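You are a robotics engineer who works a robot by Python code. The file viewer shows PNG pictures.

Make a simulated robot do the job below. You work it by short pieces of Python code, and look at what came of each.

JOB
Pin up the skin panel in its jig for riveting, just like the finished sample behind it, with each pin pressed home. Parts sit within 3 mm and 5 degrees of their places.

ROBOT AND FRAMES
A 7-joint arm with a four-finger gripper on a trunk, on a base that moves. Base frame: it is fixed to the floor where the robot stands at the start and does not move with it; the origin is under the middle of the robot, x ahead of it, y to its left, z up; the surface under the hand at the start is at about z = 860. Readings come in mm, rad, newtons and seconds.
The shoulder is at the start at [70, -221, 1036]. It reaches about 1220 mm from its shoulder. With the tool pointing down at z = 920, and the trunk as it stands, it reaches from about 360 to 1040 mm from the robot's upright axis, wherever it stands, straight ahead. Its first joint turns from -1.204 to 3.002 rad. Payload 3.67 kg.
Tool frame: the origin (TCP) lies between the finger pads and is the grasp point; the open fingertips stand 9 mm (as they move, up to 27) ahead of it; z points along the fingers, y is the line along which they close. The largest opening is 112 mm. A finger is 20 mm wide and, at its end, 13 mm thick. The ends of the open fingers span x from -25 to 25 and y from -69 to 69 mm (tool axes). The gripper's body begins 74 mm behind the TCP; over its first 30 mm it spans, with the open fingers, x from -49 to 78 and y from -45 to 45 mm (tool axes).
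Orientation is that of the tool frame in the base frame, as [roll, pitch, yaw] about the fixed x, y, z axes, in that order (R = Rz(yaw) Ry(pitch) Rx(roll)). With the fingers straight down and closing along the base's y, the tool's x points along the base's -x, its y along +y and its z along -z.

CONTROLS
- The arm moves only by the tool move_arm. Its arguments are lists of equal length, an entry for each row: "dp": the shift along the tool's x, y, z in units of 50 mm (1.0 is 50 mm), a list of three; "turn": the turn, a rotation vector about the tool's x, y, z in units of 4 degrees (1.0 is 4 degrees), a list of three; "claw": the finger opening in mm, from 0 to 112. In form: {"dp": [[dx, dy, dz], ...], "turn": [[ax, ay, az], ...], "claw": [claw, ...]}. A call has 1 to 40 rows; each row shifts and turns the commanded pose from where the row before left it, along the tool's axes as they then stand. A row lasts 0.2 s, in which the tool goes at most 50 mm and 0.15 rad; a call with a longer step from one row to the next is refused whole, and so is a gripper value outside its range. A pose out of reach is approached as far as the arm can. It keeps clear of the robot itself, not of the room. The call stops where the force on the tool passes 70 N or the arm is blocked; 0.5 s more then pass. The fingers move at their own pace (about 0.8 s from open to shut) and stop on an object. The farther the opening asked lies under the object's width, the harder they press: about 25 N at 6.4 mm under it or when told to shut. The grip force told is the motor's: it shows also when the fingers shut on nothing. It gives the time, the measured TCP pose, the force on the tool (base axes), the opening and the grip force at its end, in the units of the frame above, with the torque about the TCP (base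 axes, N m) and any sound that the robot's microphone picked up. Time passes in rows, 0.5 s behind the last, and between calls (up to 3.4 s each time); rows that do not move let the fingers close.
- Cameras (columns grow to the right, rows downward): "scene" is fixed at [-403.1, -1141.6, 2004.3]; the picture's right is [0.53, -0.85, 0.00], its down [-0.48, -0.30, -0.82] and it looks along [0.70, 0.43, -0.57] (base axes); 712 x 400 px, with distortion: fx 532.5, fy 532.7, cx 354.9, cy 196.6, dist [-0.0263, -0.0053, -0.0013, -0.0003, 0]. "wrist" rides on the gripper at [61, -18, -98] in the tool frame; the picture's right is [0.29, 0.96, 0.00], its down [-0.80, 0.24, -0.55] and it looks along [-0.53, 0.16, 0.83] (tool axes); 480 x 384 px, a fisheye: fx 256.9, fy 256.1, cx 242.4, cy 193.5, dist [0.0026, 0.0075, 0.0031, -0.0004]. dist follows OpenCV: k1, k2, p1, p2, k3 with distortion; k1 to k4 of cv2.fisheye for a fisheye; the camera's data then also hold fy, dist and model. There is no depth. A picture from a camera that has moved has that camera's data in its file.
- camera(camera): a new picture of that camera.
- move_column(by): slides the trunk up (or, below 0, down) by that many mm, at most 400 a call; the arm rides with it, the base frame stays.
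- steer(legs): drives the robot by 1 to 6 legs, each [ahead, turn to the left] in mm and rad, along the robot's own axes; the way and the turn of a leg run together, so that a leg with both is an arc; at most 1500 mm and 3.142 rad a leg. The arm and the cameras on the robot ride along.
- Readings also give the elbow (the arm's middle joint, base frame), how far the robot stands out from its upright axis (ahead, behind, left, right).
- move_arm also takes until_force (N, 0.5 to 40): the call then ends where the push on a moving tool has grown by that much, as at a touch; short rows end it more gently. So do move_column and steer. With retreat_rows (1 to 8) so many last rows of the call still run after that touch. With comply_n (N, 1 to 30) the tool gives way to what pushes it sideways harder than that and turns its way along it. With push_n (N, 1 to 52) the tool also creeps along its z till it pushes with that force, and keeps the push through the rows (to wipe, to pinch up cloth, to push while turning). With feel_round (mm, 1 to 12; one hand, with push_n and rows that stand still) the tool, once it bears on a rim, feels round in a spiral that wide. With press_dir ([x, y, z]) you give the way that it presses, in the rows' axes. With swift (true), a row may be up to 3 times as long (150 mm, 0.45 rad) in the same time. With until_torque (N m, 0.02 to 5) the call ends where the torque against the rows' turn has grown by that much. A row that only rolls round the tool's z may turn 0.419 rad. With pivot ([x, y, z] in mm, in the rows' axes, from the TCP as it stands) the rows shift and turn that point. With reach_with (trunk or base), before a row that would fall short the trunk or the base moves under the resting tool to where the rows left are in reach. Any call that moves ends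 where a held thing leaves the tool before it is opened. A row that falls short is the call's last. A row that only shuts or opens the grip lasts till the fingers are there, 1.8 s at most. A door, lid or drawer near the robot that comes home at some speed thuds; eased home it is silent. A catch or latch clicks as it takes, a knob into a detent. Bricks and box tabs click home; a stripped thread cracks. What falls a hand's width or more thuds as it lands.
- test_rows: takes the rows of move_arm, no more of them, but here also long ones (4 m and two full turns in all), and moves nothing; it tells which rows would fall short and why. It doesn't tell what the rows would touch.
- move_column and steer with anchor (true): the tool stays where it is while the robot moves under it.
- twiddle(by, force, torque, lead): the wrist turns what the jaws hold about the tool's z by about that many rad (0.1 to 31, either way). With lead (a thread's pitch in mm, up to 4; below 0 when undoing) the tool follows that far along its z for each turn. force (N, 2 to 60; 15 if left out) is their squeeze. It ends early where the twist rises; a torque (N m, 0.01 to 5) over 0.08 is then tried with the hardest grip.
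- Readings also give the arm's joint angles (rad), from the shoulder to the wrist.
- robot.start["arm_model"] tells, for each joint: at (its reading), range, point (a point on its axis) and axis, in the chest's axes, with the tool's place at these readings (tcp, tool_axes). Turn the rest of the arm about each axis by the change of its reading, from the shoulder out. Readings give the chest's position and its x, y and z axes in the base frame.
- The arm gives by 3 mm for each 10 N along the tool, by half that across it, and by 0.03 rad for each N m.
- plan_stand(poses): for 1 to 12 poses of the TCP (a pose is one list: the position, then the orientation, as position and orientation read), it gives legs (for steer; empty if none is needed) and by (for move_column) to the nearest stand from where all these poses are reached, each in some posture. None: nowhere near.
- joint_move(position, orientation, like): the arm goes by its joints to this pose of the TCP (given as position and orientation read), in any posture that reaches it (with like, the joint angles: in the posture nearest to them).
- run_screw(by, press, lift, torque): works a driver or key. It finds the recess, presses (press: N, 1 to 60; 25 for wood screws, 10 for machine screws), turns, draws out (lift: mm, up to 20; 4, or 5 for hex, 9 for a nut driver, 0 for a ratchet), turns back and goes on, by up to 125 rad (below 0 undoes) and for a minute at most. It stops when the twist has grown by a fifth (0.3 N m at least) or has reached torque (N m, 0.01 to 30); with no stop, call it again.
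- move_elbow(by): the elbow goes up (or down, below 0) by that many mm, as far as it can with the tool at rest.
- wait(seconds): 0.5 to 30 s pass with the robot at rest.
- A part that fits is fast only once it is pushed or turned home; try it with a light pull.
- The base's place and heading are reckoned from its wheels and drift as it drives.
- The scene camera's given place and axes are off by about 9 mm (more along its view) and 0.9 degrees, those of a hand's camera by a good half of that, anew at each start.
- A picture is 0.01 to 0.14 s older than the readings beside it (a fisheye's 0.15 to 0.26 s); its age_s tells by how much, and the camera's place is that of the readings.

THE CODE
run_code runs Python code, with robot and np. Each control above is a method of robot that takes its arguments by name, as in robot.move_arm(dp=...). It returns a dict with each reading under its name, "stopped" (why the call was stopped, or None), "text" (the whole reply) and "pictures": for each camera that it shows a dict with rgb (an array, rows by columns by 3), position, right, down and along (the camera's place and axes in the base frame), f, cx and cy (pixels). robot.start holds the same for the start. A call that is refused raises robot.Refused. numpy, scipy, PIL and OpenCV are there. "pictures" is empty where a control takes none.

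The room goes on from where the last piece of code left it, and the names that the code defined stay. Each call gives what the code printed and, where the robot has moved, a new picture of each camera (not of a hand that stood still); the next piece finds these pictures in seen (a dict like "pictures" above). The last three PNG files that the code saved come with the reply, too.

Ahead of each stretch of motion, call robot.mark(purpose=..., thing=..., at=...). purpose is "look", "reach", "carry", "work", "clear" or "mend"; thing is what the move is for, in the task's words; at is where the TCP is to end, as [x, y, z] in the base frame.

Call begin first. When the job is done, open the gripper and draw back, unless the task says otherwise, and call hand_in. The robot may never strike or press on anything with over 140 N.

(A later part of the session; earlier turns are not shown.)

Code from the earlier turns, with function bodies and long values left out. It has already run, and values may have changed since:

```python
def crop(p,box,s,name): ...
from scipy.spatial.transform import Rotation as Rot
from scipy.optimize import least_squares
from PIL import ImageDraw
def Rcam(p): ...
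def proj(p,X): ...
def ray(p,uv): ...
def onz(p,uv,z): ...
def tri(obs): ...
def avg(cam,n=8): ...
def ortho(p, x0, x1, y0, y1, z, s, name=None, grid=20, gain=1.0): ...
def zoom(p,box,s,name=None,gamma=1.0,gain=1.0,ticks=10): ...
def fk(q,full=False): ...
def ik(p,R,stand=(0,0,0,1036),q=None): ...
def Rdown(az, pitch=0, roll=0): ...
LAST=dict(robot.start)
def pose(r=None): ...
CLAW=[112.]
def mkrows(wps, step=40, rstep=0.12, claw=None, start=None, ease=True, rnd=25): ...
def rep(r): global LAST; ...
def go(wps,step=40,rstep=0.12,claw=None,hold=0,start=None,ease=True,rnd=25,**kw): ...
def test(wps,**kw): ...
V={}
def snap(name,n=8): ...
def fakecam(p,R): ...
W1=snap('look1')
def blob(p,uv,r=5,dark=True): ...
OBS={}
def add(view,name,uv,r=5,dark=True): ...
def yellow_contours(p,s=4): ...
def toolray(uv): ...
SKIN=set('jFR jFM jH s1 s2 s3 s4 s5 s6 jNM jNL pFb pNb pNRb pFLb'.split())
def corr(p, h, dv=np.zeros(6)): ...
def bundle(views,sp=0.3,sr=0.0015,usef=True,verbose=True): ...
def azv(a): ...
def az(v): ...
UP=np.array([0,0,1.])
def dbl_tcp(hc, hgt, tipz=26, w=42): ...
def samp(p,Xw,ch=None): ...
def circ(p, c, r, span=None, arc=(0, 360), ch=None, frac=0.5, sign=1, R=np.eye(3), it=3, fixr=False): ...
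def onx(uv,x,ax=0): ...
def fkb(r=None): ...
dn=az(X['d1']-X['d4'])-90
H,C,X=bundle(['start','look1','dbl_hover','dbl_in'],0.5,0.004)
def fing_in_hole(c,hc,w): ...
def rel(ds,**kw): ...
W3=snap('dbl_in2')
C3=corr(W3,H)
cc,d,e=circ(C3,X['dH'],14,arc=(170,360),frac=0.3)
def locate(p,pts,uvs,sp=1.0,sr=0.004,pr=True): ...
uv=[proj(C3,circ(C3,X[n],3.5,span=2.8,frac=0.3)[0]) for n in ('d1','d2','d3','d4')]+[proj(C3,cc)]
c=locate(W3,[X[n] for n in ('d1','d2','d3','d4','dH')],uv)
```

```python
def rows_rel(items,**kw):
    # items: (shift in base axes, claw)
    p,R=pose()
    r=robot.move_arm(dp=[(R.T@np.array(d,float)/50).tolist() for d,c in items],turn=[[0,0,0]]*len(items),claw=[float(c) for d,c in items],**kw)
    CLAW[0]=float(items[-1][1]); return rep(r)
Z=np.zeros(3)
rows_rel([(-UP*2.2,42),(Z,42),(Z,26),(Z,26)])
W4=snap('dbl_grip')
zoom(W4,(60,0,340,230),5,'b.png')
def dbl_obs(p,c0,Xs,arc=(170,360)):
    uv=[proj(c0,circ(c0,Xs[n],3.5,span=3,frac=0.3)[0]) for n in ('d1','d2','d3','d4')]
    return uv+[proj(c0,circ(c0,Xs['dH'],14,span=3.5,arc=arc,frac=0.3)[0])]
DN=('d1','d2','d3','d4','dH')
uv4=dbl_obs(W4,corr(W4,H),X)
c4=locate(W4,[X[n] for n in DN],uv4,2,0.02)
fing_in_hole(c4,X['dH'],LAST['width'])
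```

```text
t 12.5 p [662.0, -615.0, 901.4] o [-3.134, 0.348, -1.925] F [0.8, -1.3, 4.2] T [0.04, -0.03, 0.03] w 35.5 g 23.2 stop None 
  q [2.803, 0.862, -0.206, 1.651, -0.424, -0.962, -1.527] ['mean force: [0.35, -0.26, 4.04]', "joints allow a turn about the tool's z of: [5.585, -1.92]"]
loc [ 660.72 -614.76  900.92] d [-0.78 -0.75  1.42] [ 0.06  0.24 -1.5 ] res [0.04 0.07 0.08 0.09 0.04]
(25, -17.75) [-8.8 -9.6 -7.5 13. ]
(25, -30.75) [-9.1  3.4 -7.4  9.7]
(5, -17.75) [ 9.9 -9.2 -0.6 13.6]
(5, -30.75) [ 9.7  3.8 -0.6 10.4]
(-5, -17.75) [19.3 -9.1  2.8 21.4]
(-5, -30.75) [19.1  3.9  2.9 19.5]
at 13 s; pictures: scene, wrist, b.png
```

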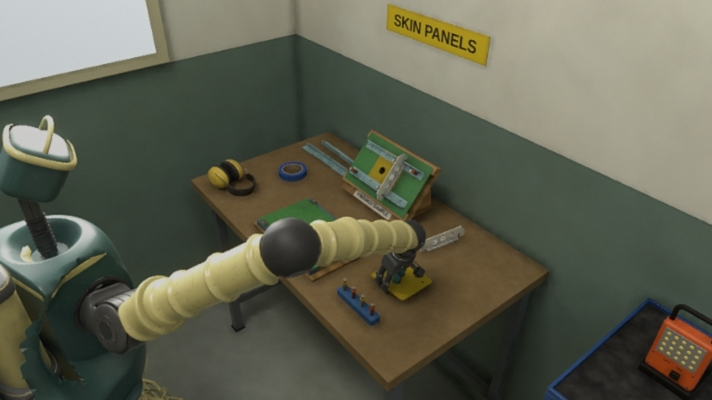

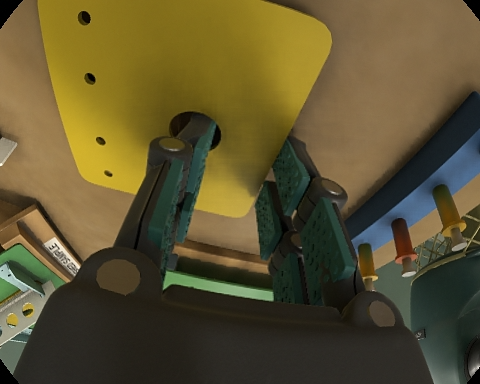

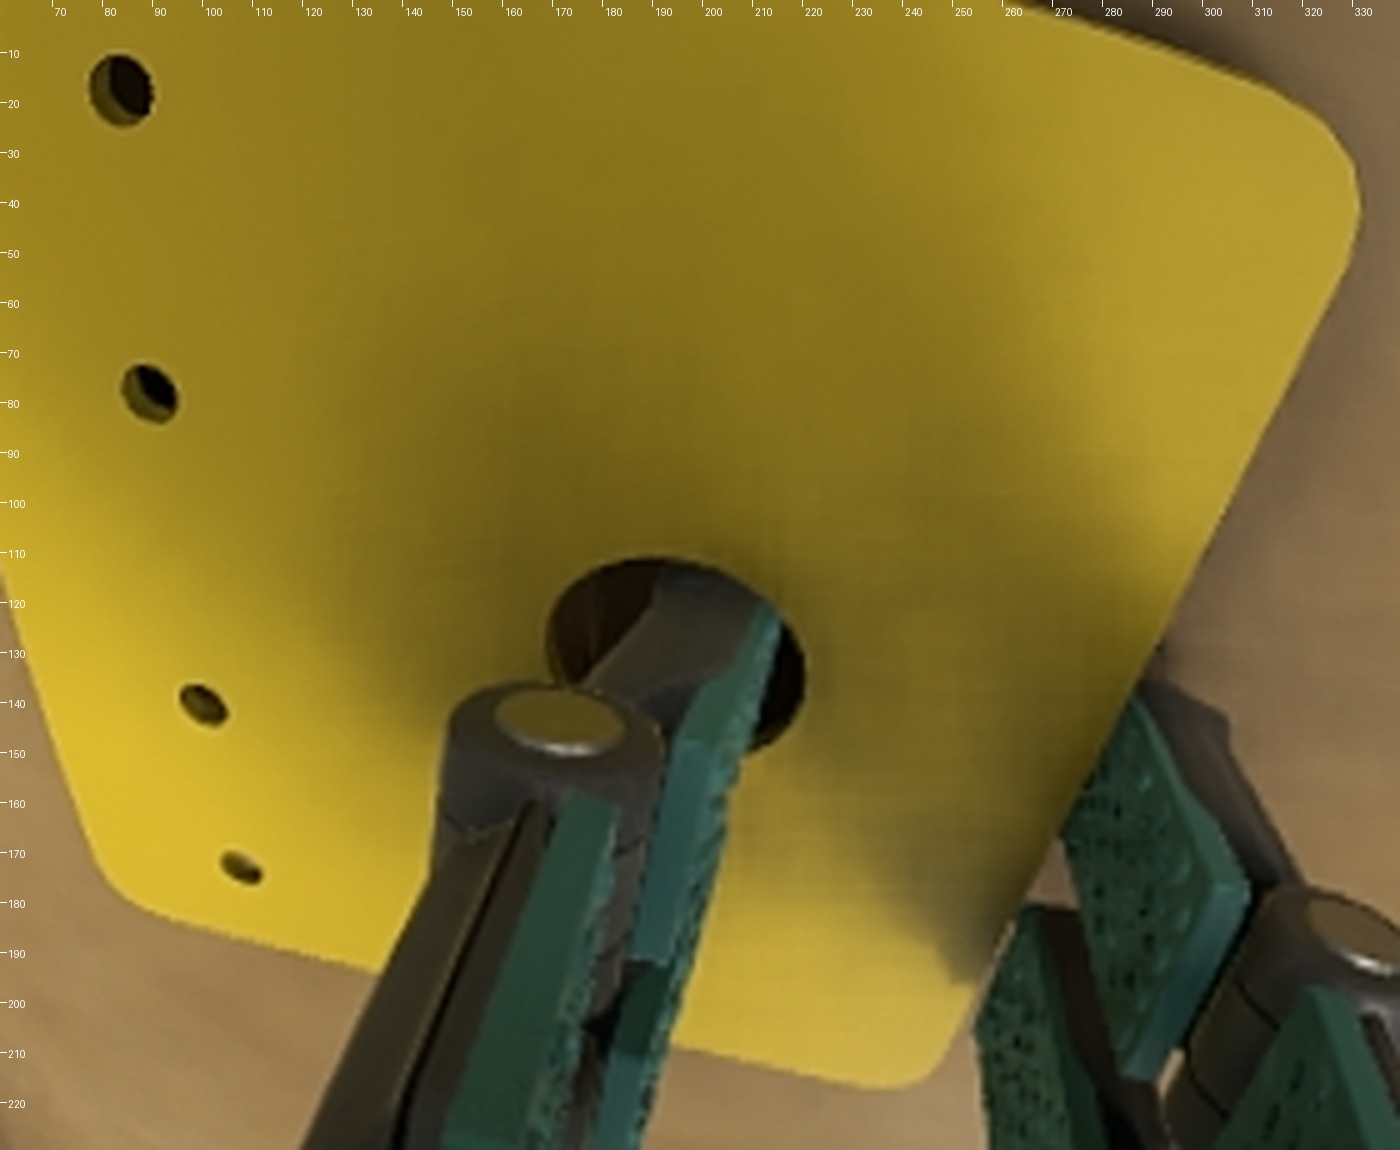

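```python
robot.mark(purpose='carry',thing='doubler',at=[763,-236,926])
rel([UP*12],step=3)
W5=snap('dbl_lift')
zoom(W5,(60,0,340,230),5,'b.png')
print([blob(W5,blob(W4,u,8),8)-blob(W4,u,8) for u in uv4[:4]])
```

```text
t 13.8 p [659.8, -614.8, 910.0] o [-3.142, 0.351, -1.928] F [-0.9, 0.4, -1.7] T [0.02, 0.06, 0.0] w 35.5 g 22.7 stop None 
  q [2.813, 0.855, -0.208, 1.648, -0.417, -0.979, -1.524] ["joints allow a turn about the tool's z of: [5.585, -1.92]"]
[array([-0.17,  0.05]), array([-0.09, -0.07]), array([-0.24, -0.14]), array([ 0.04, -0.33])]
at 14 s; pictures: scene, wrist, b.png
```

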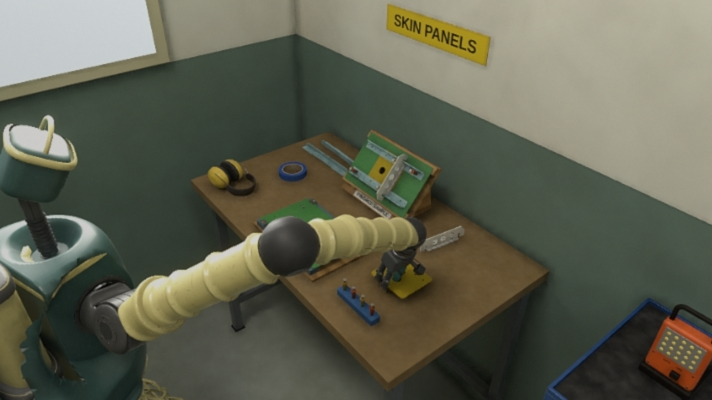

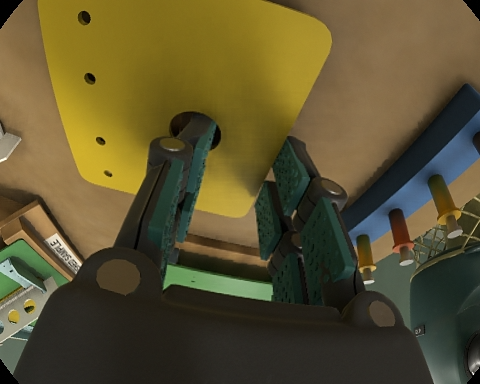

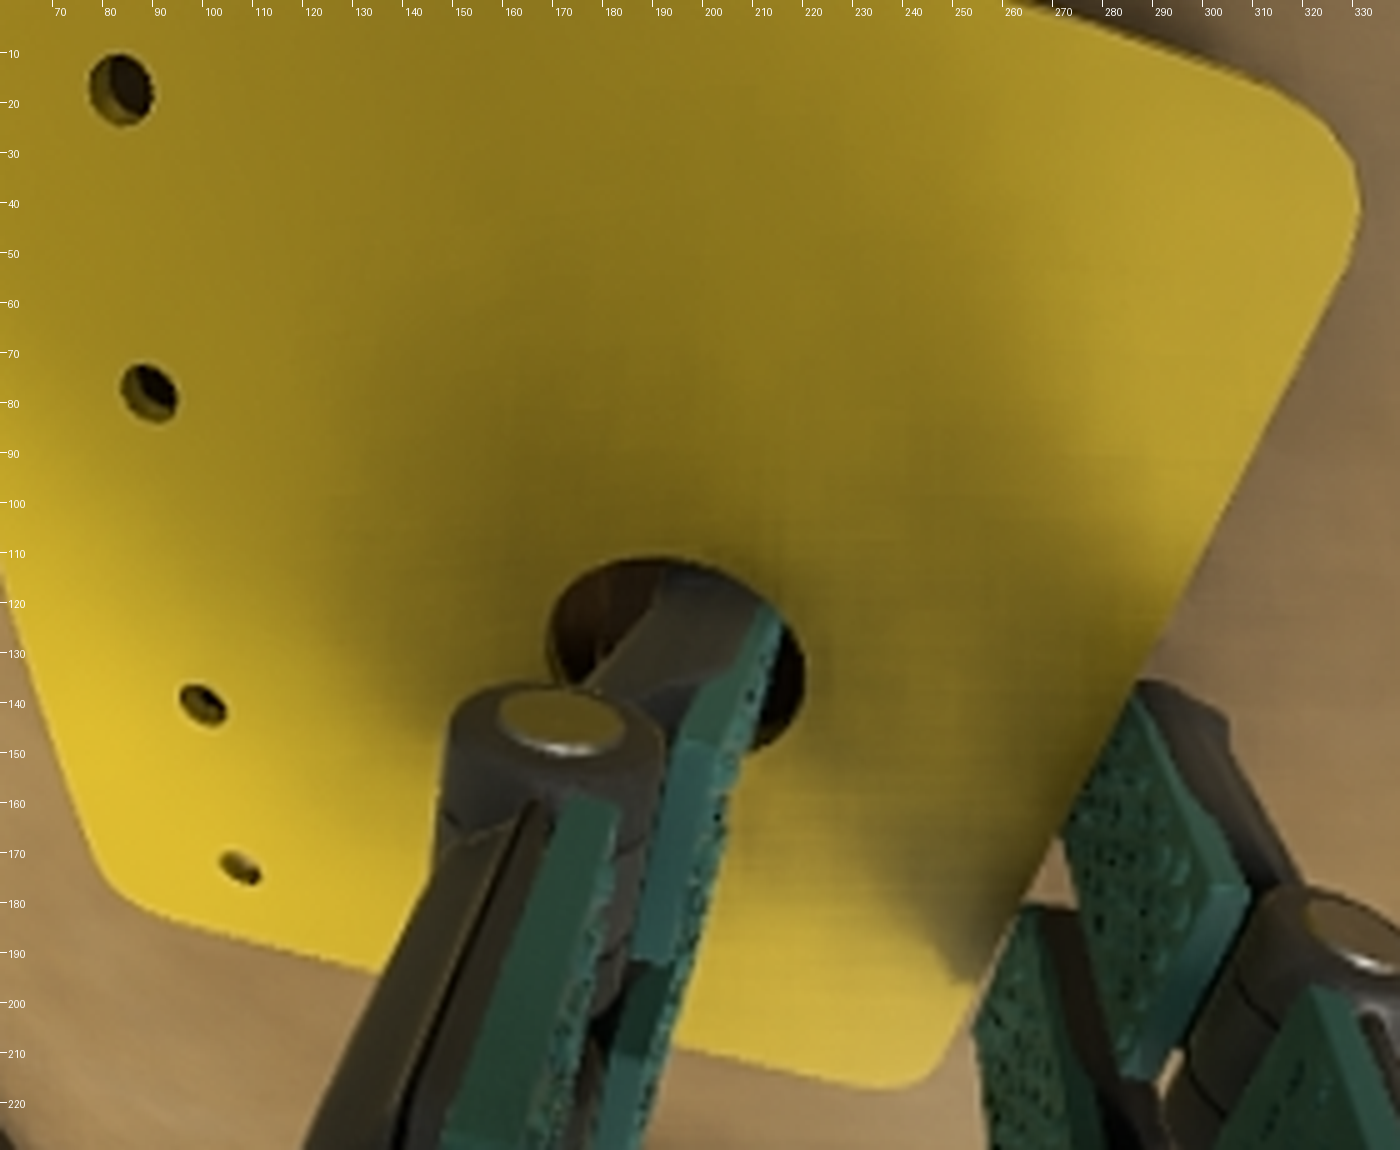

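```python
DT={n:c4['Rtc'].T@(X[n]-c4['tcpc']) for n in DN}; DN_t=c4['Rtc'].T@UP
print(DT)
JA=az(X['jFM']-X['jNM']); print('jig',JA,az(X['pFb']-X['pNb']),az(X['pFLb']-X['jFR'])-90,az(X['jNL']-X['pNRb'])-90)
def place_pose(pt_t,dir_t,up_t,pt_w,dir_w,up_w=UP):
    R=Rot.align_vectors([up_w,dir_w/np.linalg.norm(dir_w)],[up_t,dir_t/np.linalg.norm(dir_t)])[0].as_matrix()
    return pt_w-R@pt_t,R
pm_=(X['pFb']+X['pNb'])/2
pD,RD=place_pose((DT['d2']+DT['d3'])/2,DT['d1']-DT['d4'],DN_t,pm_+UP*3,azv(JA)); print(pD,Rot.from_matrix(RD).as_euler('xyz'))
p0,R0=pose()
pw=pD-azv(JA+90)*150+UP*48
print(pw,proj(fakecam(pw,RD),[X[n] for n in ('pFb','pNb','jNM','jFM','jNL')]))
wp=[(p0+UP*60,R0),(pw,RD)]
test(wp,step=25,rstep=0.1)
go(wp,step=25,rstep=0.1,hold=1)
W6=snap('dbl_way')
zoom(W6,(0,0,480,384),3,'a.png',ticks=20)
print([blob(W6,blob(W4,u,8),8)-blob(W4,u,8) for u in uv4[:4]])
```

```text
{'d1': array([-37.71, -84.04,  41.12]), 'd2': array([ -7.71, -84.63,  30.12]), 'd3': array([ 33.51, -85.68,  15.15]), 'd4': array([ 63.67, -86.34,   4.17]), 'dH': array([ 13.98, -27.17,  22.11])}
jig -20.665283106190373 -20.602664200655656 -20.89716865979082 -20.64015304074998
[ 755.35 -232.71  921.07] [-3.14  0.35  2.76]
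[ 702.42 -373.06  969.07] [[329.46 143.4 ]
 [359.1   98.07]
 [382.94  59.38]
 [311.42 169.41]
 [504.86 144.  ]]
20 every row is in reach
t 18.3 p [704.1, -371.0, 966.7] o [-3.136, 0.357, 2.757] F [-0.1, 0.4, -2.2] T [0.07, -0.04, 0.0] w 35.5 g 22.5 stop None 
  q [2.737, -0.061, -0.297, 2.026, 0.279, -0.4, -0.075] ["joints allow a turn about the tool's z of: [1.047, -4.189]"]
[array([-0.37, -0.1 ]), array([-0.81,  0.2 ]), array([-1.43,  0.43]), array([-1.9 ,  0.83])]
at 18 s; pictures: scene, wrist, a.png
```

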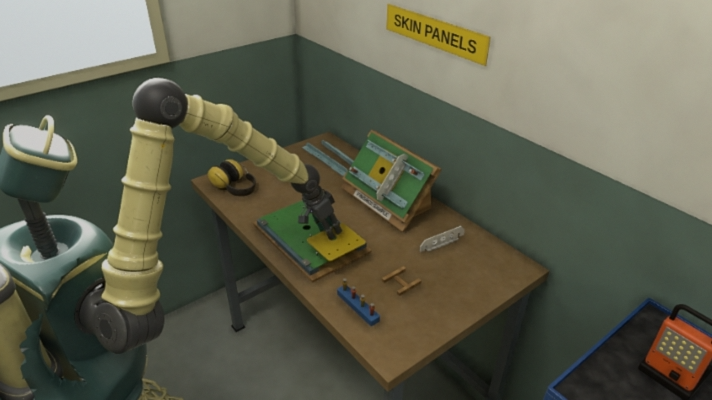

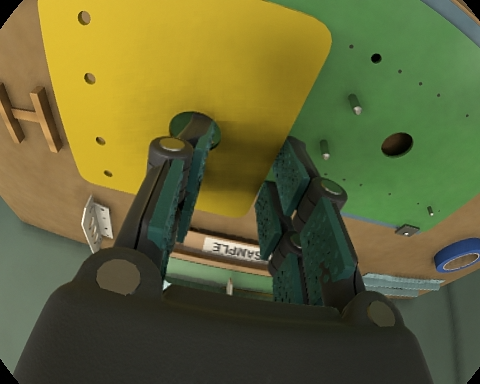

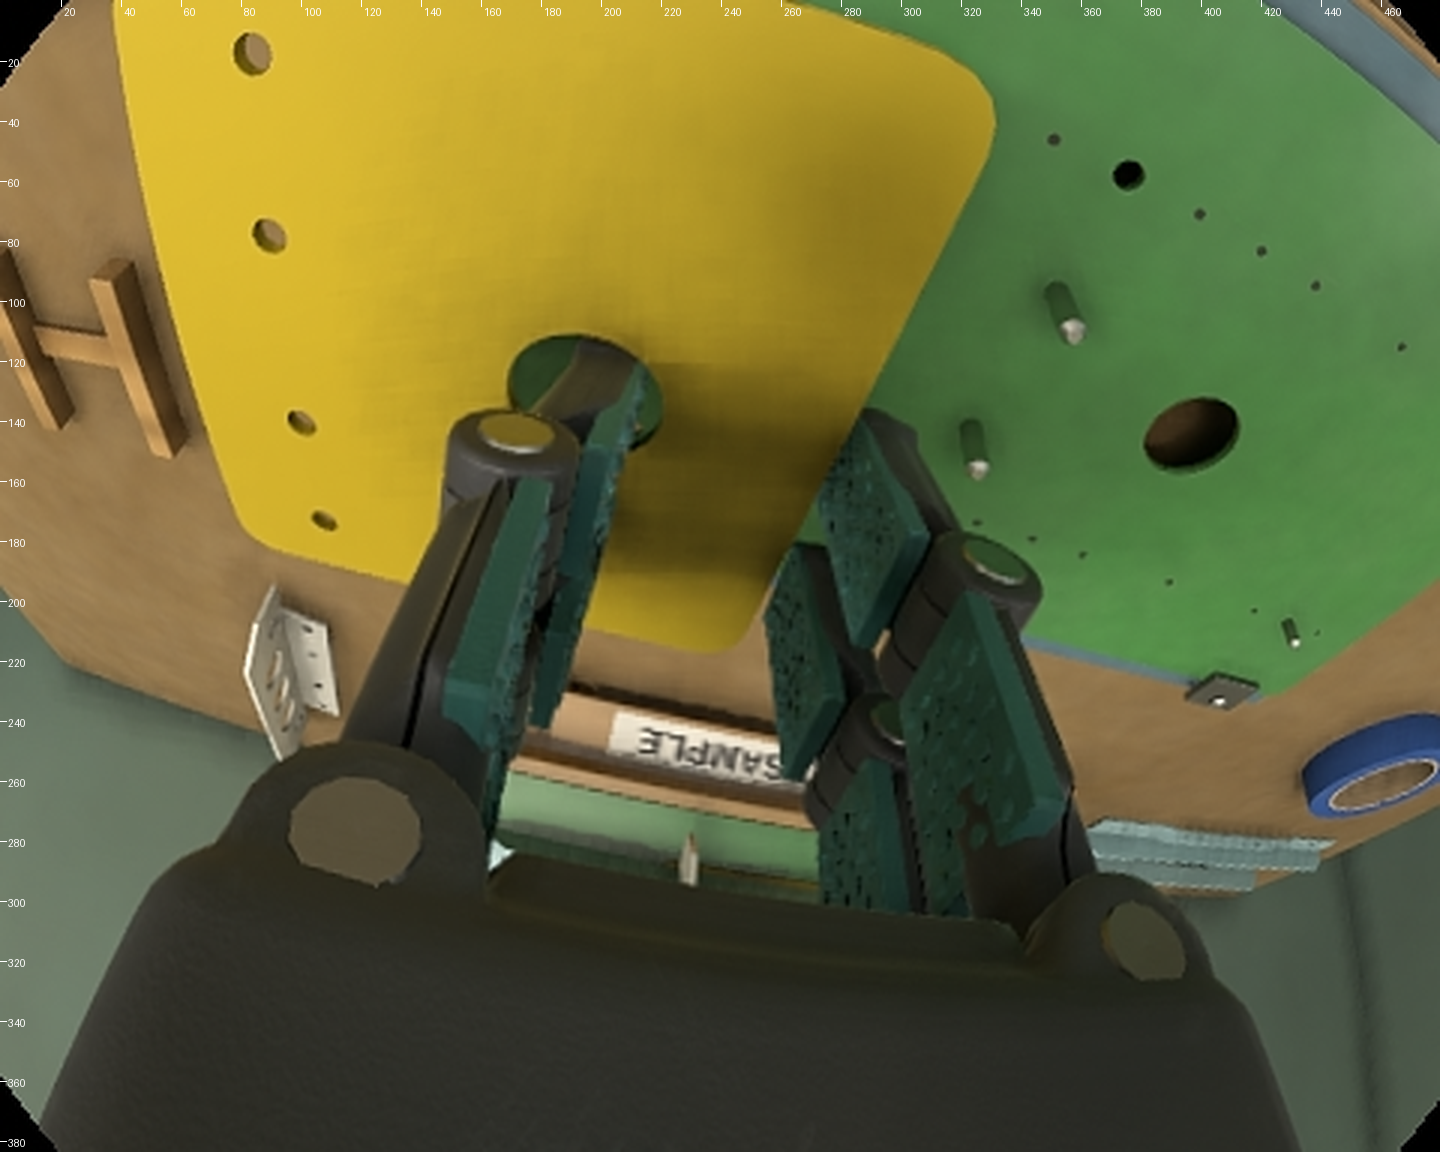

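```python
for n,uv,r_ in [('jNM',(375.7,57.7),8),('n3',(350.7,46),4),('n4',(399.3,71),4),('n5',(420,83),4),('s5',(438,94.7),4),('s6',(466.7,115),4),('s4',(325,173.7),3),('f5',(343.7,179),3),('f6',(360.3,184.3),3),('f7',(389.3,193.3),3),('f8',(417.7,203),3),('f9',(438.7,210.3),3)]: add('dbl_way',n,uv,r_)
for n,uv in [('f5',(332.3,100.7)),('f6',(350.3,107.7)),('f7',(382,121.3)),('f8',(413.3,136.3)),('f9',(436.7,148.3))]: add('look1',n,uv,3.5)
for n,uv in [('n1',(345.7,67.4)),('n2',(363.5,86.2)),('n3',(380.5,105.4)),('n4',(393.2,120.9)),('n5',(399.2,128)),('n8',(424,162.7)),('n9',(432,174.5))]: add('start',n,uv,2.5)
SKIN|=set('n1 n2 n3 n4 n5 n8 n9 f5 f6 f7 f8 f9'.split())
C6=corr(W6,H)
for v,cv,uv in [('dbl_way',C6,(396.7,144.3)),('look1',C['look1'],OBS['jH']['look1']),('start',C['start'],OBS['jH']['start'])]:
    cc,d,e=circ(cv,onz(cv,uv,892.6),14,ch=[-.5,1,0],frac=0.4); print(v,cc,d,e); add(v,'jH',proj(cv,cc),0)
cc,d,e=circ(C6,onz(C6,(375.7,57.7),892.6),3.3,ch=[0,1,0],frac=0.3); print(cc,d,e,proj(C6,cc)-OBS['jNM']['dbl_way']); add('dbl_way','jNM',proj(C6,cc),0)
for n in ('jFM','jFR'):
    cv=C['look1']; cc,d,e=circ(cv,X[n],3.3,span=2.2,ch=[0,1,0],frac=0.3); print(cc,d,e,proj(cv,cc)-OBS[n]['look1']); add('look1',n,proj(cv,cc),0)
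zoom(W6,(310,85,375,165),14,'a.png',0.8,1.2,5)
zoom(W6,(412,195,447,225),24,'b.png',0.8,1.2,5)
zoom(W1,(408,130,443,160),24,'c.png',0.8,1.2,5)
```

```text
dbl_way [ 740.21 -258.7   892.6 ] 27.79 0.09
look1 [ 739.41 -256.09  892.6 ] 27.66 0.11
start [ 739.81 -256.11  892.6 ] 27.89 0.08
[ 669.34 -293.57  892.6 ] 7.04 0.05 [0.11 0.12]
[ 769.87 -329.25  892.64] 7.08 0.06 [0.02 0.12]
[ 740.86 -405.81  892.72] 5.67 0.04 [0.   0.06]
at 18 s; pictures: a.png, b.png, c.png
```

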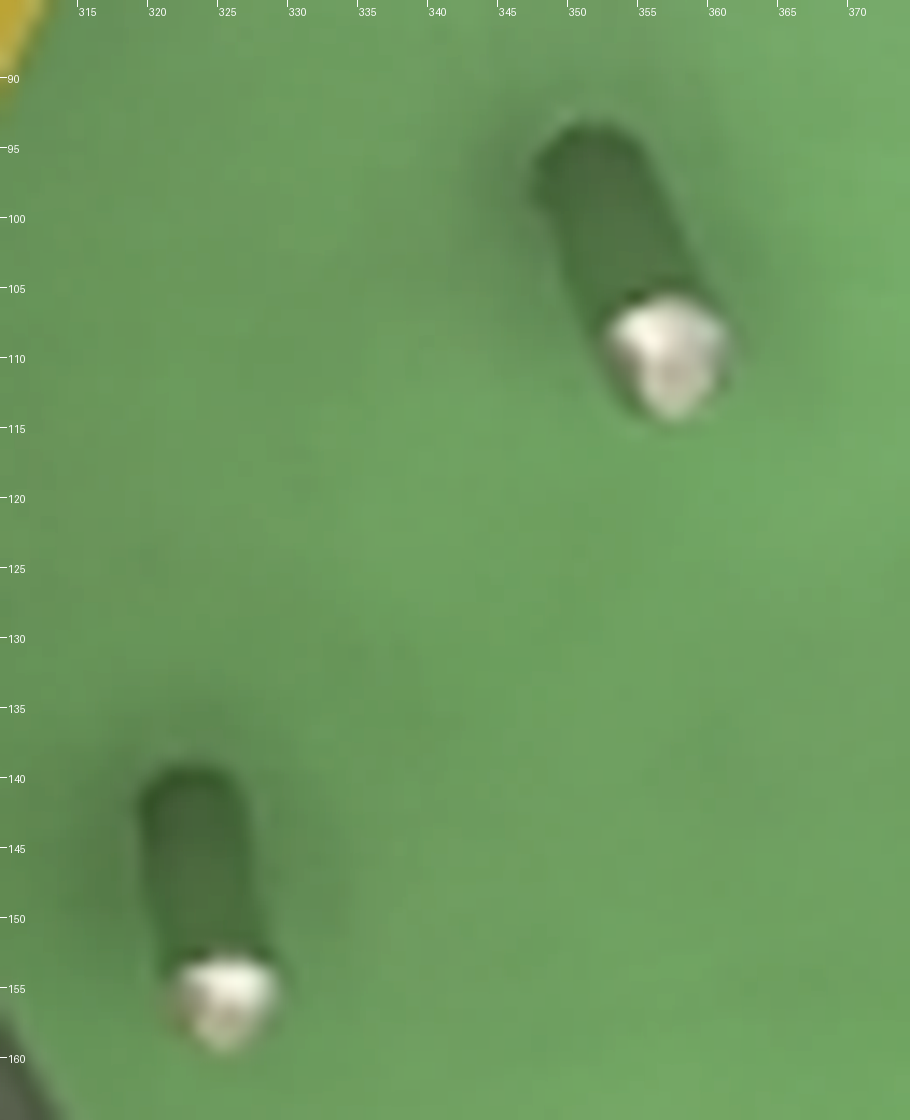

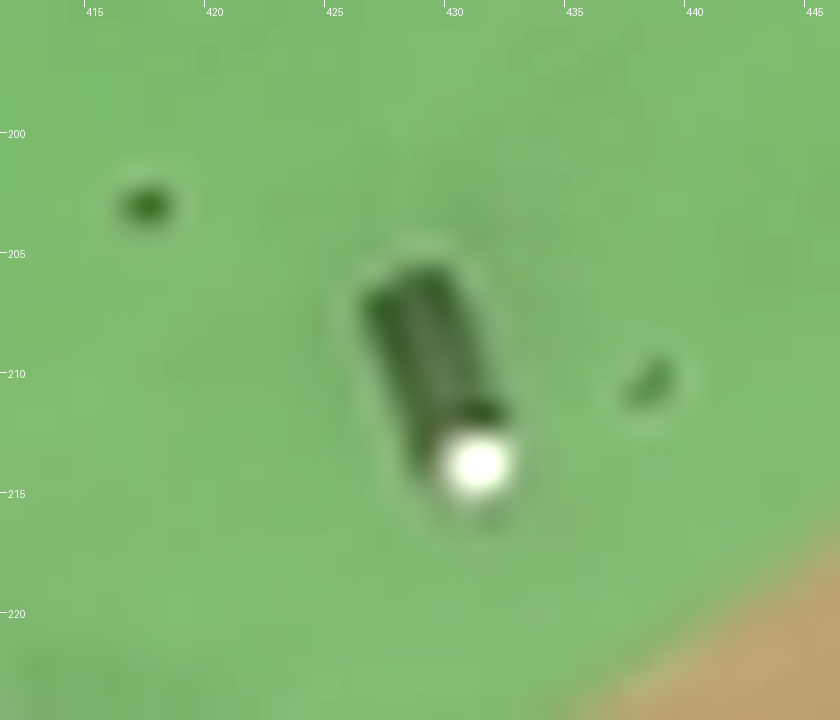

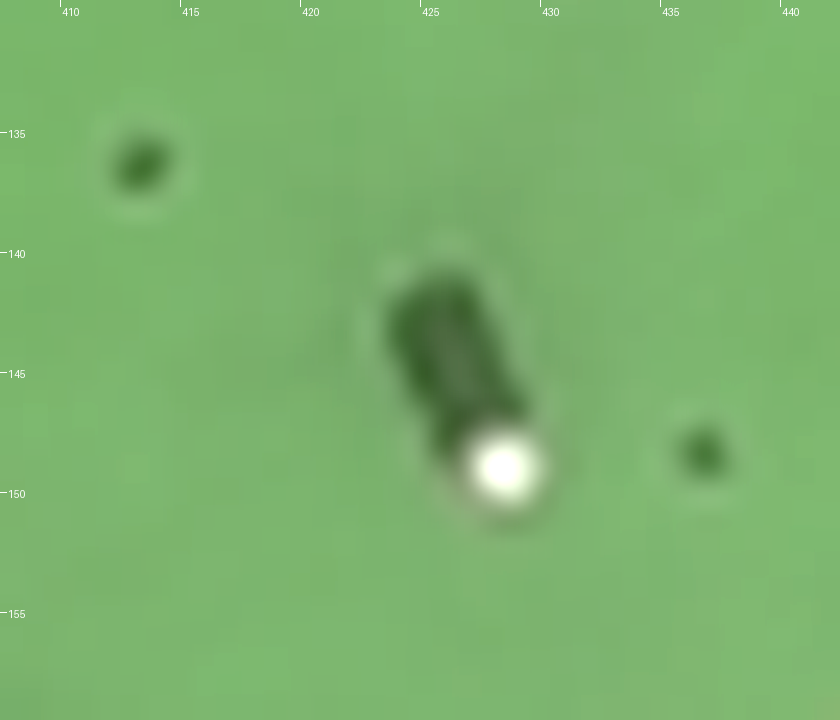

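```python
add('dbl_way','pNb',(351.7,96.9),0);add('dbl_way','pFb',(323.1,141.6),0);add('dbl_way','pNt',(357.9,112.6),0);add('dbl_way','pFt',(325.7,158.2),0)
add('dbl_way','pFLb',(428.6,207.2),0)
VIEWS=['start','look1','dbl_hover','dbl_in','dbl_way']
H,C,X=bundle(VIEWS,0.8,0.004)
JA=np.mean([az(X['jFM']-X['jNM']),az(X['f9']-X['s1'])-90,az(X['n9']-X['n1'])-90]); JO=(X['jFM']+X['jNM'])/2
print(JA,JO,[az(X['jFM']-X['jNM']),az(X['f9']-X['s1'])-90,az(X['n9']-X['n1'])-90])
def toJ(P): d=np.array(P)-JO; return np.stack([d@azv(JA),d@azv(JA+90),d[...,2]],-1)
def frJ(a): a=np.array(a,float); return JO+a[...,0:1]*azv(JA)+a[...,1:2]*azv(JA+90)+a[...,2:3]*UP
for n in sorted([n for n in X if n in SKIN or n[0]=='p'],key=lambda n:(round(toJ(X[n])[0]/10),toJ(X[n])[1])): print(n,toJ(X[n]))
print(C['dbl_way']['tcpc'],pw,Rot.from_matrix(C['dbl_way']['Rtc']).as_euler('xyz').round(4).tolist(),Rot.from_matrix(RD).as_euler('xyz').round(4).tolist())
print([np.linalg.norm(X[a]-X[b]) for a,b in [('d1','d4'),('d2','d3')]])
```

```text
h [ 3.5   1.17 -4.33] [-0.07 -0.25  0.09] sd [0.49 0.51 0.79] [0.15 0.14 0.14] z {'skin': np.float64(893.71), 'dbl': np.float64(876.17)} [0.78 0.79] fp [0.07 0.03 0.2 ]
  start [0.39 0.66 0.16] [-0.03 -0.05 -0.17]
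  look1 [-0.77 -2.09  0.41] [ 0.05  0.15 -0.09]
  dbl_hover [ 0.22 -0.42 -0.31] [0.12 0.15 0.  ]
  dbl_in [ 0.32  0.21 -0.22] [ 0.02  0.06 -0.07]
  dbl_way [-0.16  1.64 -0.04] [-0.07 -0.09  0.15]
{'start': 0.48, 'look1': 0.37, 'dbl_hover': 0.48, 'dbl_in': 0.16, 'dbl_way': 0.35, 'h': 0.82, 'dv': 0.75, 'pl': 0.14, 'fp': 0.22, 'f': 0.39}
-20.690262826596012 [ 718.74 -311.71  893.69] [-20.72318659896409, -20.61289960396968, -20.734702276854264]
n1 [ -53.67 -101.28    0.02]
pNRb [-53.78 -81.09   0.02]
n2 [-53.64 -61.3    0.02]
n3 [-53.56 -17.75   0.03]
jNM [-53.66   0.03  -0.02]
n4 [-53.58  19.06   0.02]
n5 [-53.64  37.84   0.04]
s5 [-53.57  56.82   0.02]
s6 [-53.65  93.43   0.03]
n8 [-53.3  137.37   0.02]
jNL [-54.03 157.32   0.02]
n9 [-53.46 177.51   0.02]
pNt [-22.07  -0.14  18.18]
pNb [-21.91  -0.06   0.03]
jH [-0.35 57.38  0.01]
pFb [21.99  0.06 -0.  ]
pFt [21.96  0.24 17.26]
s1 [  54.03 -101.47    0.03]
jFR [ 53.61 -81.5    0.07]
s2 [ 54.05 -61.65   0.  ]
s3 [ 53.94 -17.82   0.02]
jFM [53.66 -0.03  0.02]
s4 [53.82 19.01  0.04]
f5 [53.83 37.98  0.02]
f6 [53.8  56.84  0.03]
f7 [53.68 93.6   0.02]
f8 [ 53.72 137.36   0.03]
pFLb [ 54.27 158.07   0.01]
f9 [ 53.66 176.98   0.03]
[ 704.78 -371.88  967.91] [ 702.42 -373.06  969.07] [-3.1333, 0.3596, 2.7616] [-3.138, 0.3494, 2.7608]
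[np.float64(107.51647379368649), np.float64(43.7021680171564)]
at 18 s; pictures: none, as the robot has not moved
```

```python
JM={'n1':(-53.7,-101.35),'n2':(-53.7,-61.45),'n3':(-53.7,-17.8),'jNM':(-53.7,0),'n4':(-53.7,19),'n5':(-53.7,37.9),'s5':(-53.7,56.85),'s6':(-53.7,93.55),'n8':(-53.7,137.35),'jNL':(-53.7,157.3),'n9':(-53.7,177.2),
    's1':(53.8,-101.35),'jFR':(53.8,-81.4),'s2':(53.8,-61.45),'s3':(53.8,-17.8),'jFM':(53.7,0),'s4':(53.8,19),'f5':(53.8,37.9),'f6':(53.8,56.85),'f7':(53.8,93.55),'f8':(53.8,137.35),'f9':(53.8,177.2)}
def JP(n): return frJ([*JM[n],0])
c4=locate(W4,[X[n] for n in DN],uv4,2,0.02)
DT={n:c4['Rtc'].T@(X[n]-c4['tcpc']) for n in DN}; DN_t=c4['Rtc'].T@UP
pD,RD=place_pose((DT['d2']+DT['d3'])/2,DT['d1']-DT['d4'],DN_t,frJ([0,0,3]),azv(JA)); print(pD)
c=C['dbl_way']
go([(pD+UP*36,RD),(pD+UP*22,RD)],step=20,rnd=10,start=(c['tcpc'],c['Rtc']),hold=1)
W7=snap('dbl_over')
def overlay(p,c,name,box=(0,0,480,384),s=3,pts=None,gamma=1.0):
    I=zoom(p,box,s,None,gamma=gamma,ticks=20 if s<5 else 10); D=ImageDraw.Draw(I)
    for n,P in (pts or {n:JP(n) for n in JM}).items():
        u,v=(proj(c,P)-box[:2]+.5)*s; D.ellipse([u-1.5,v-1.5,u+1.5,v+1.5],fill=(255,0,0)); D.text((u+8,v+4),n,fill=(255,0,255))
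    I.save(name)
overlay(W7,corr(W7,H),'a.png')
```

```text
loc [ 660.85 -614.82  901.05] d [-0.66 -0.81  1.55] [ 0.07  0.21 -1.48] res [0.04 0.06 0.07 0.08 0.04]
[ 754.82 -234.7   921.54]
t 20.7 p [757.0, -233.0, 944.2] o [-3.141, 0.341, 2.757] F [0.0, 0.9, -1.1] T [0.06, -0.03, 0.01] w 35.5 g 22.4 stop None 
  q [2.656, -0.246, -0.159, 1.934, 0.367, -0.449, 0.096] ["joints allow a turn about the tool's z of: [0.0, -4.363]"]
at 21 s; pictures: scene, wrist, a.png
```

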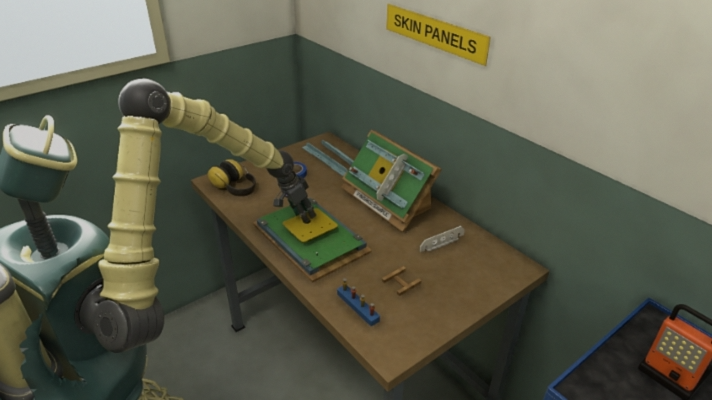

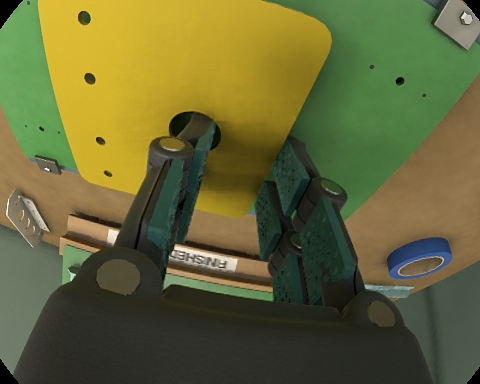

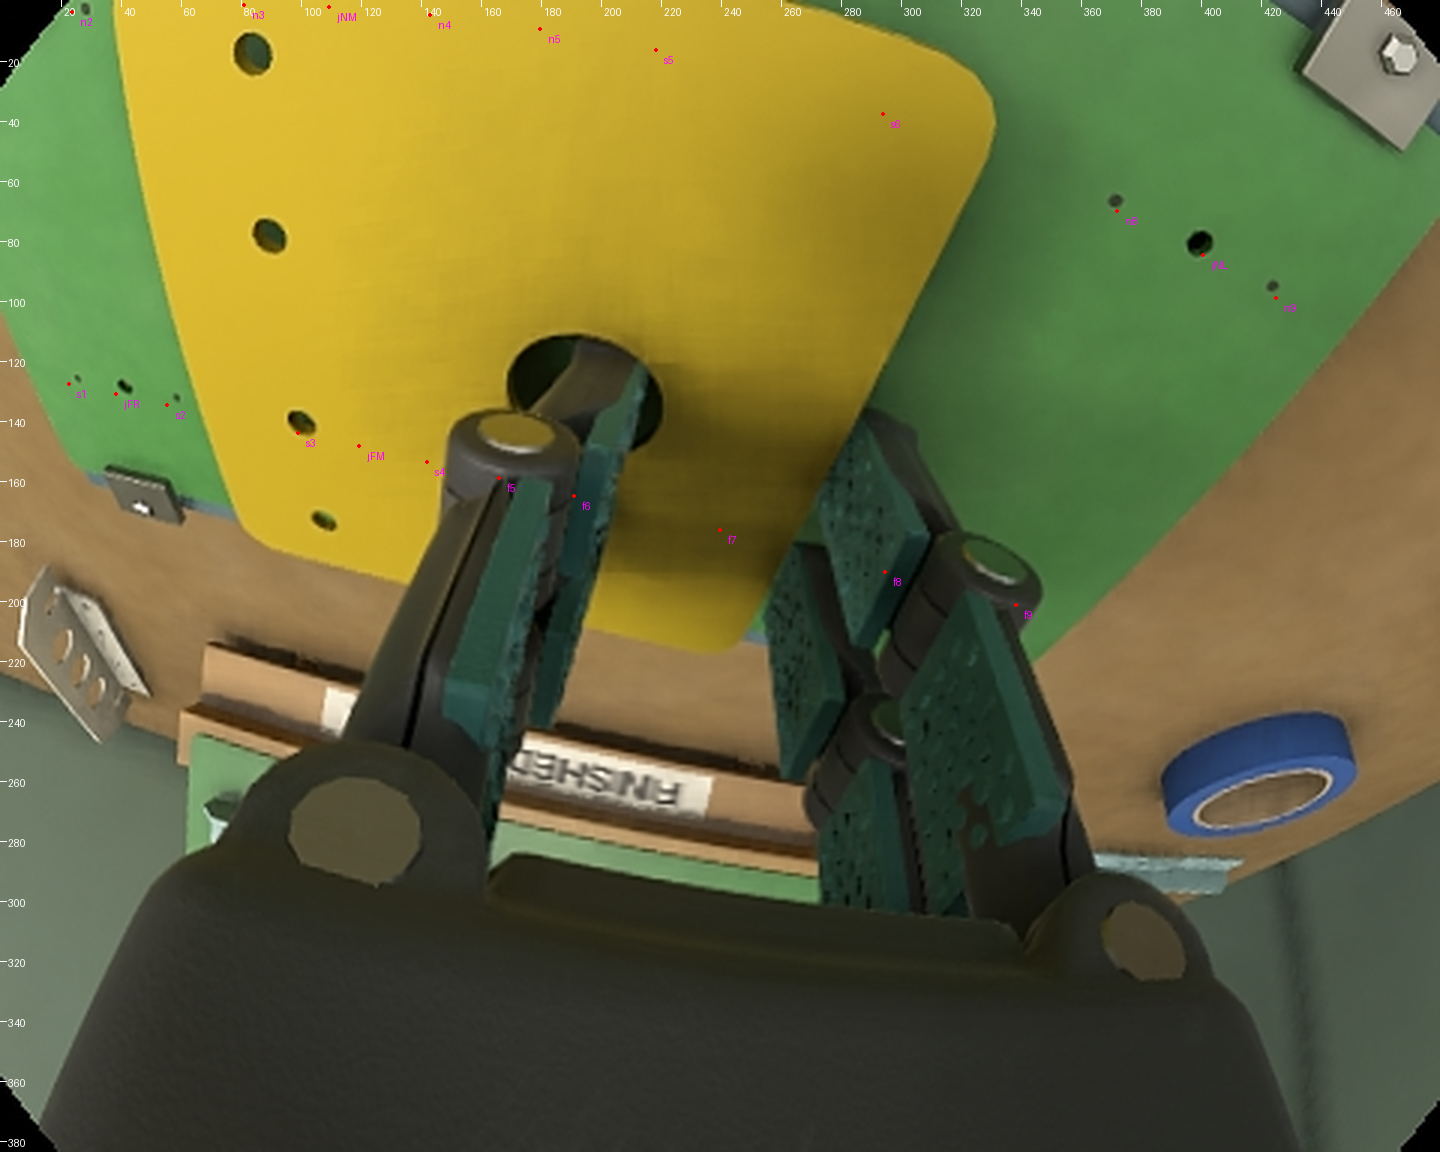

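```python
def pixr(c,P,r):
    an=np.linspace(0,6.28,12); return np.linalg.norm(proj(c,P+r*np.stack([np.cos(an),np.sin(an),0*an],-1))-proj(c,P),axis=1).max()
def jloc(view,names,seeds=None,c0=None,sp=2.0,sr=0.005):
    p=V[view]; c=c0 or corr(p,H)
    if seeds: c=locate(p,[JP(n) for n in seeds],list(seeds.values()),sp,sr,pr=False)
    for it in range(2):
        uvs=[]
        for n in names:
            rr=pixr(c,JP(n),3.5 if n in('jNM','jFM') else 2.8 if n[0]=='j' else 1.4)+2
            uvs.append(add(view,n,proj(c,JP(n)),rr))
        c=locate(p,[JP(n) for n in names],uvs,sp,sr,pr=it==1)
    C[view]=c; return c
c=jloc('dbl_over',['n2','s1','jFR','s2','n8','jNL','n9'],{'n2':(28,2.7),'jFR':(41,128.3),'jNL':(399.5,80.5)})
def held(c,T): return {n:toJ(c['tcpc']+c['Rtc']@t) for n,t in T.items()}
print(held(c,DT))
# the doubler's own holes, checked against the grip picture
for n in DN[:4]:
    P=c['tcpc']+c['Rtc']@DT[n]; cc,d,e=circ(c,P,3.5,span=2,frac=0.3,ch=[1,0,-1]); print(n,cc-P,d,e)
```

```text
loc [ 756.57 -234.35  946.48] d [ 0.09 -0.77  3.49] [-0.01 -0.07 -0.3 ] res [0.26 0.07 0.22 0.03 0.26 0.37 0.09]
{'d1': array([54.45,  0.52, 27.74]), 'd2': array([22.58,  0.85, 28.  ]), 'd3': array([-21.12,   1.06,  28.23]), 'd4': array([-53.06,   1.33,  28.42]), 'dH': array([ 1.12, 58.67, 27.93])}
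d1 [-0.14  0.    0.  ] 7.72 0.17
d2 [-0.17 -0.05  0.  ] 7.46 0.14
d3 [-0.11  0.01  0.  ] 7.33 0.07
d4 [-0.04  0.03  0.  ] 7.24 0.05
at 21 s; pictures: none, as the robot has not moved
```

```python
go([(pD+UP*19.5,RD)],step=2.5,start=(c['tcpc'],c['Rtc']))
snap('dbl_over2'); 
def pred(view,prev,d):
    # camera of the previous view, shifted by d
    c=dict(C[prev]); c['position']=c['position']+d; c['rgb']=V[view]['rgb']; return c
def seedloc(view,seednames,r=9):
    p=V[view]; c=corr(p,H)
    return {n:blob(p,proj(c,JP(n)),r) for n in seednames}
c=jloc('dbl_over2',['s1','jFR','s2','n8','jNL','n9'],seedloc('dbl_over2',['jFR','jNL','n8']))
hh=held(c,DT); print(hh)
e=(hh['d2']+hh['d3'])/2
if np.hypot(*e[:2])<1.5:
    go([(pD+UP*18,RD),(pD+UP*3,RD)],step=2,rnd=0.5,start=(c['tcpc'],c['Rtc']),until_force=5)
    W8=snap('dbl_on'); overlay(W8,corr(W8,H),'a.png')
```

```text
t 22.5 p [754.2, -234.4, 938.9] o [-3.14, 0.344, 2.763] F [-0.4, 1.2, 0.4] T [0.05, 0.0, -0.04] w 35.5 g 22.0 stop None 
  q [2.655, -0.236, -0.154, 1.944, 0.363, -0.431, 0.087] ["joints allow a turn about the tool's z of: [0.0, -4.363]"]
loc [ 755.2  -235.5   938.56] d [ 1.38 -0.44  0.9 ] [-0.   -0.02 -0.1 ] res [0.23 0.26 0.07 0.19 0.34 0.15]
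{'d1': array([54.51, -0.4 , 19.39]), 'd2': array([22.64, -0.42, 19.64]), 'd3': array([-21.06,  -0.69,  19.86]), 'd4': array([-53.01,  -0.77,  20.05]), 'dH': array([ 0.55, 57.16, 19.86])}
t 24.0 p [753.5, -234.4, 937.3] o [-3.13, 0.353, 2.77] F [1.3, 0.8, 0.8] T [0.03, 0.07, 0.03] w 35.5 g 22.3 stop stopped in row 5: the force on the tool changed by as much as was asked; the commanded pose now lies on the row's line, as far along as the tool got 
  q [2.656, -0.244, -0.154, 1.951, 0.363, -0.419, 0.089] ["joints allow a turn about the tool's z of: [0.0, -4.363]", "stopped in row 5: the force on the tool changed by as much as was asked; the commanded pose now lies on the row's line, as far along as the tool got"]
at 24 s; pictures: scene, wrist, a.png
```

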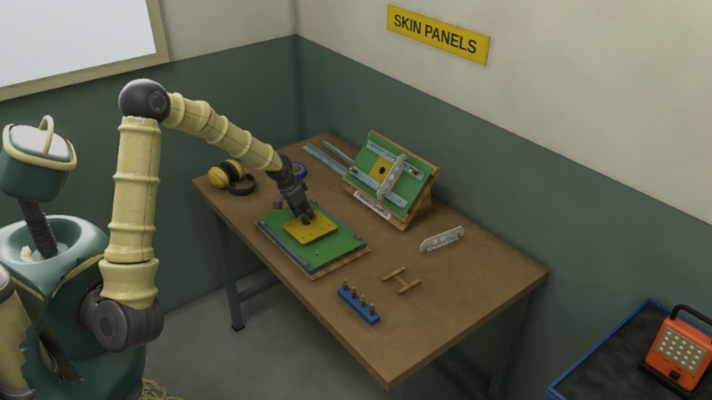

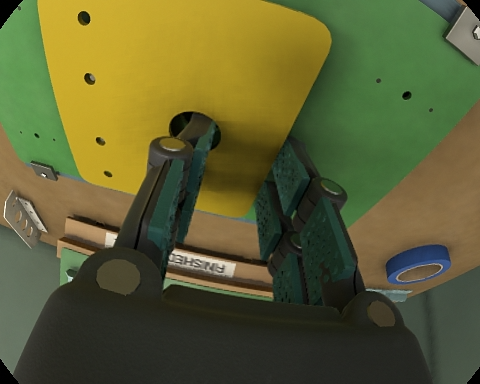

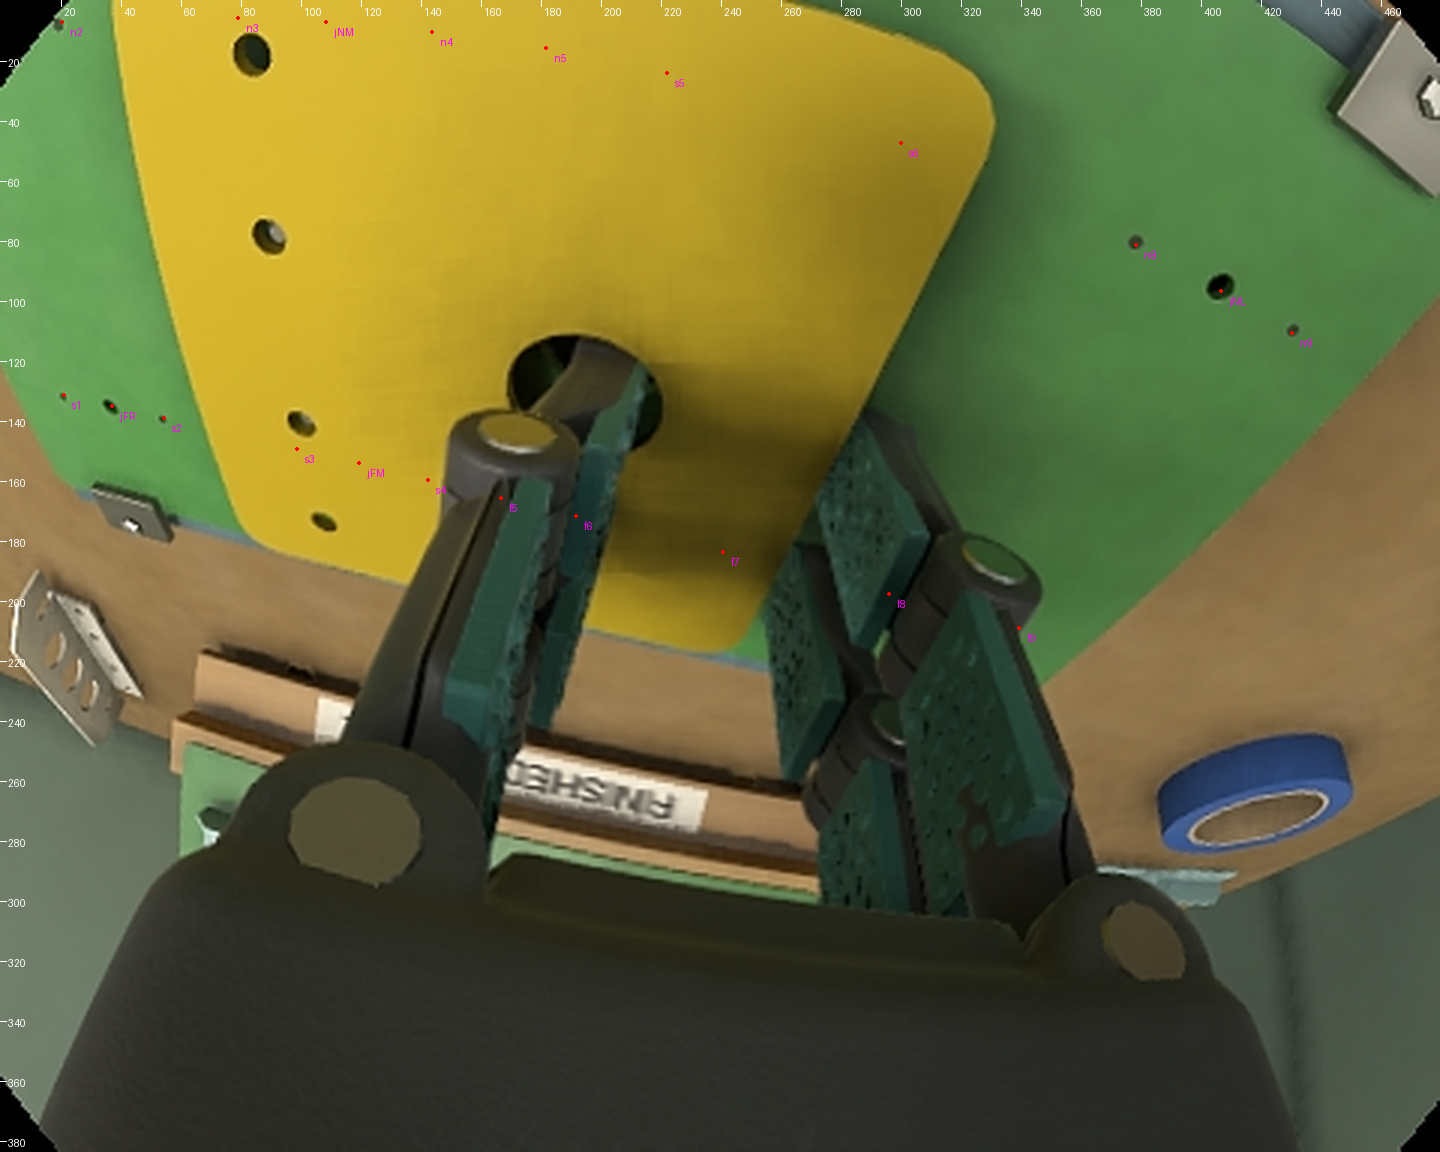

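```python
c=jloc('dbl_on',['s1','jFR','s2','n8','jNL','n9'],seedloc('dbl_on',['jFR','jNL','n8']))
print(held(c,DT))
for n in DN[:4]:
    P=c['tcpc']+c['Rtc']@DT[n]; cc,d,e=circ(c,P,3.5,span=2,frac=0.3,ch=[1,0,-1]); print(n,toJ(cc),d,e)
overlay(W8,c,'a.png',(70,62,125,152),13,{'N':frJ([-21.9,0,17.7]),'F':frJ([21.9,0,17.7])},0.7)
overlay(V['dbl_over2'],C['dbl_over2'],'b.png',(70,62,125,152),13,{'N':frJ([-21.9,0,17.7]),'F':frJ([21.9,0,17.7])},0.7)
```

```text
loc [ 754.03 -234.7   937.03] d [ 0.63  0.32 -0.41] [-0.01 -0.   -0.22] res [0.15 0.22 0.15 0.21 0.32 0.15]
{'d1': array([53.53, -0.18, 19.04]), 'd2': array([21.66, -0.24, 18.92]), 'd3': array([-22.04,  -0.56,  18.62]), 'd4': array([-53.98,  -0.69,  18.44]), 'dH': array([-0.5 , 57.31, 18.46])}
d1 [53.92 -0.4  19.04] 7.73 0.17
d2 [21.92 -0.43 18.92] 7.65 0.15
d3 [-21.96  -0.7   18.62] 7.45 0.08
d4 [-53.87  -0.84  18.44] 7.28 0.04
at 24 s; pictures: a.png, b.png
```

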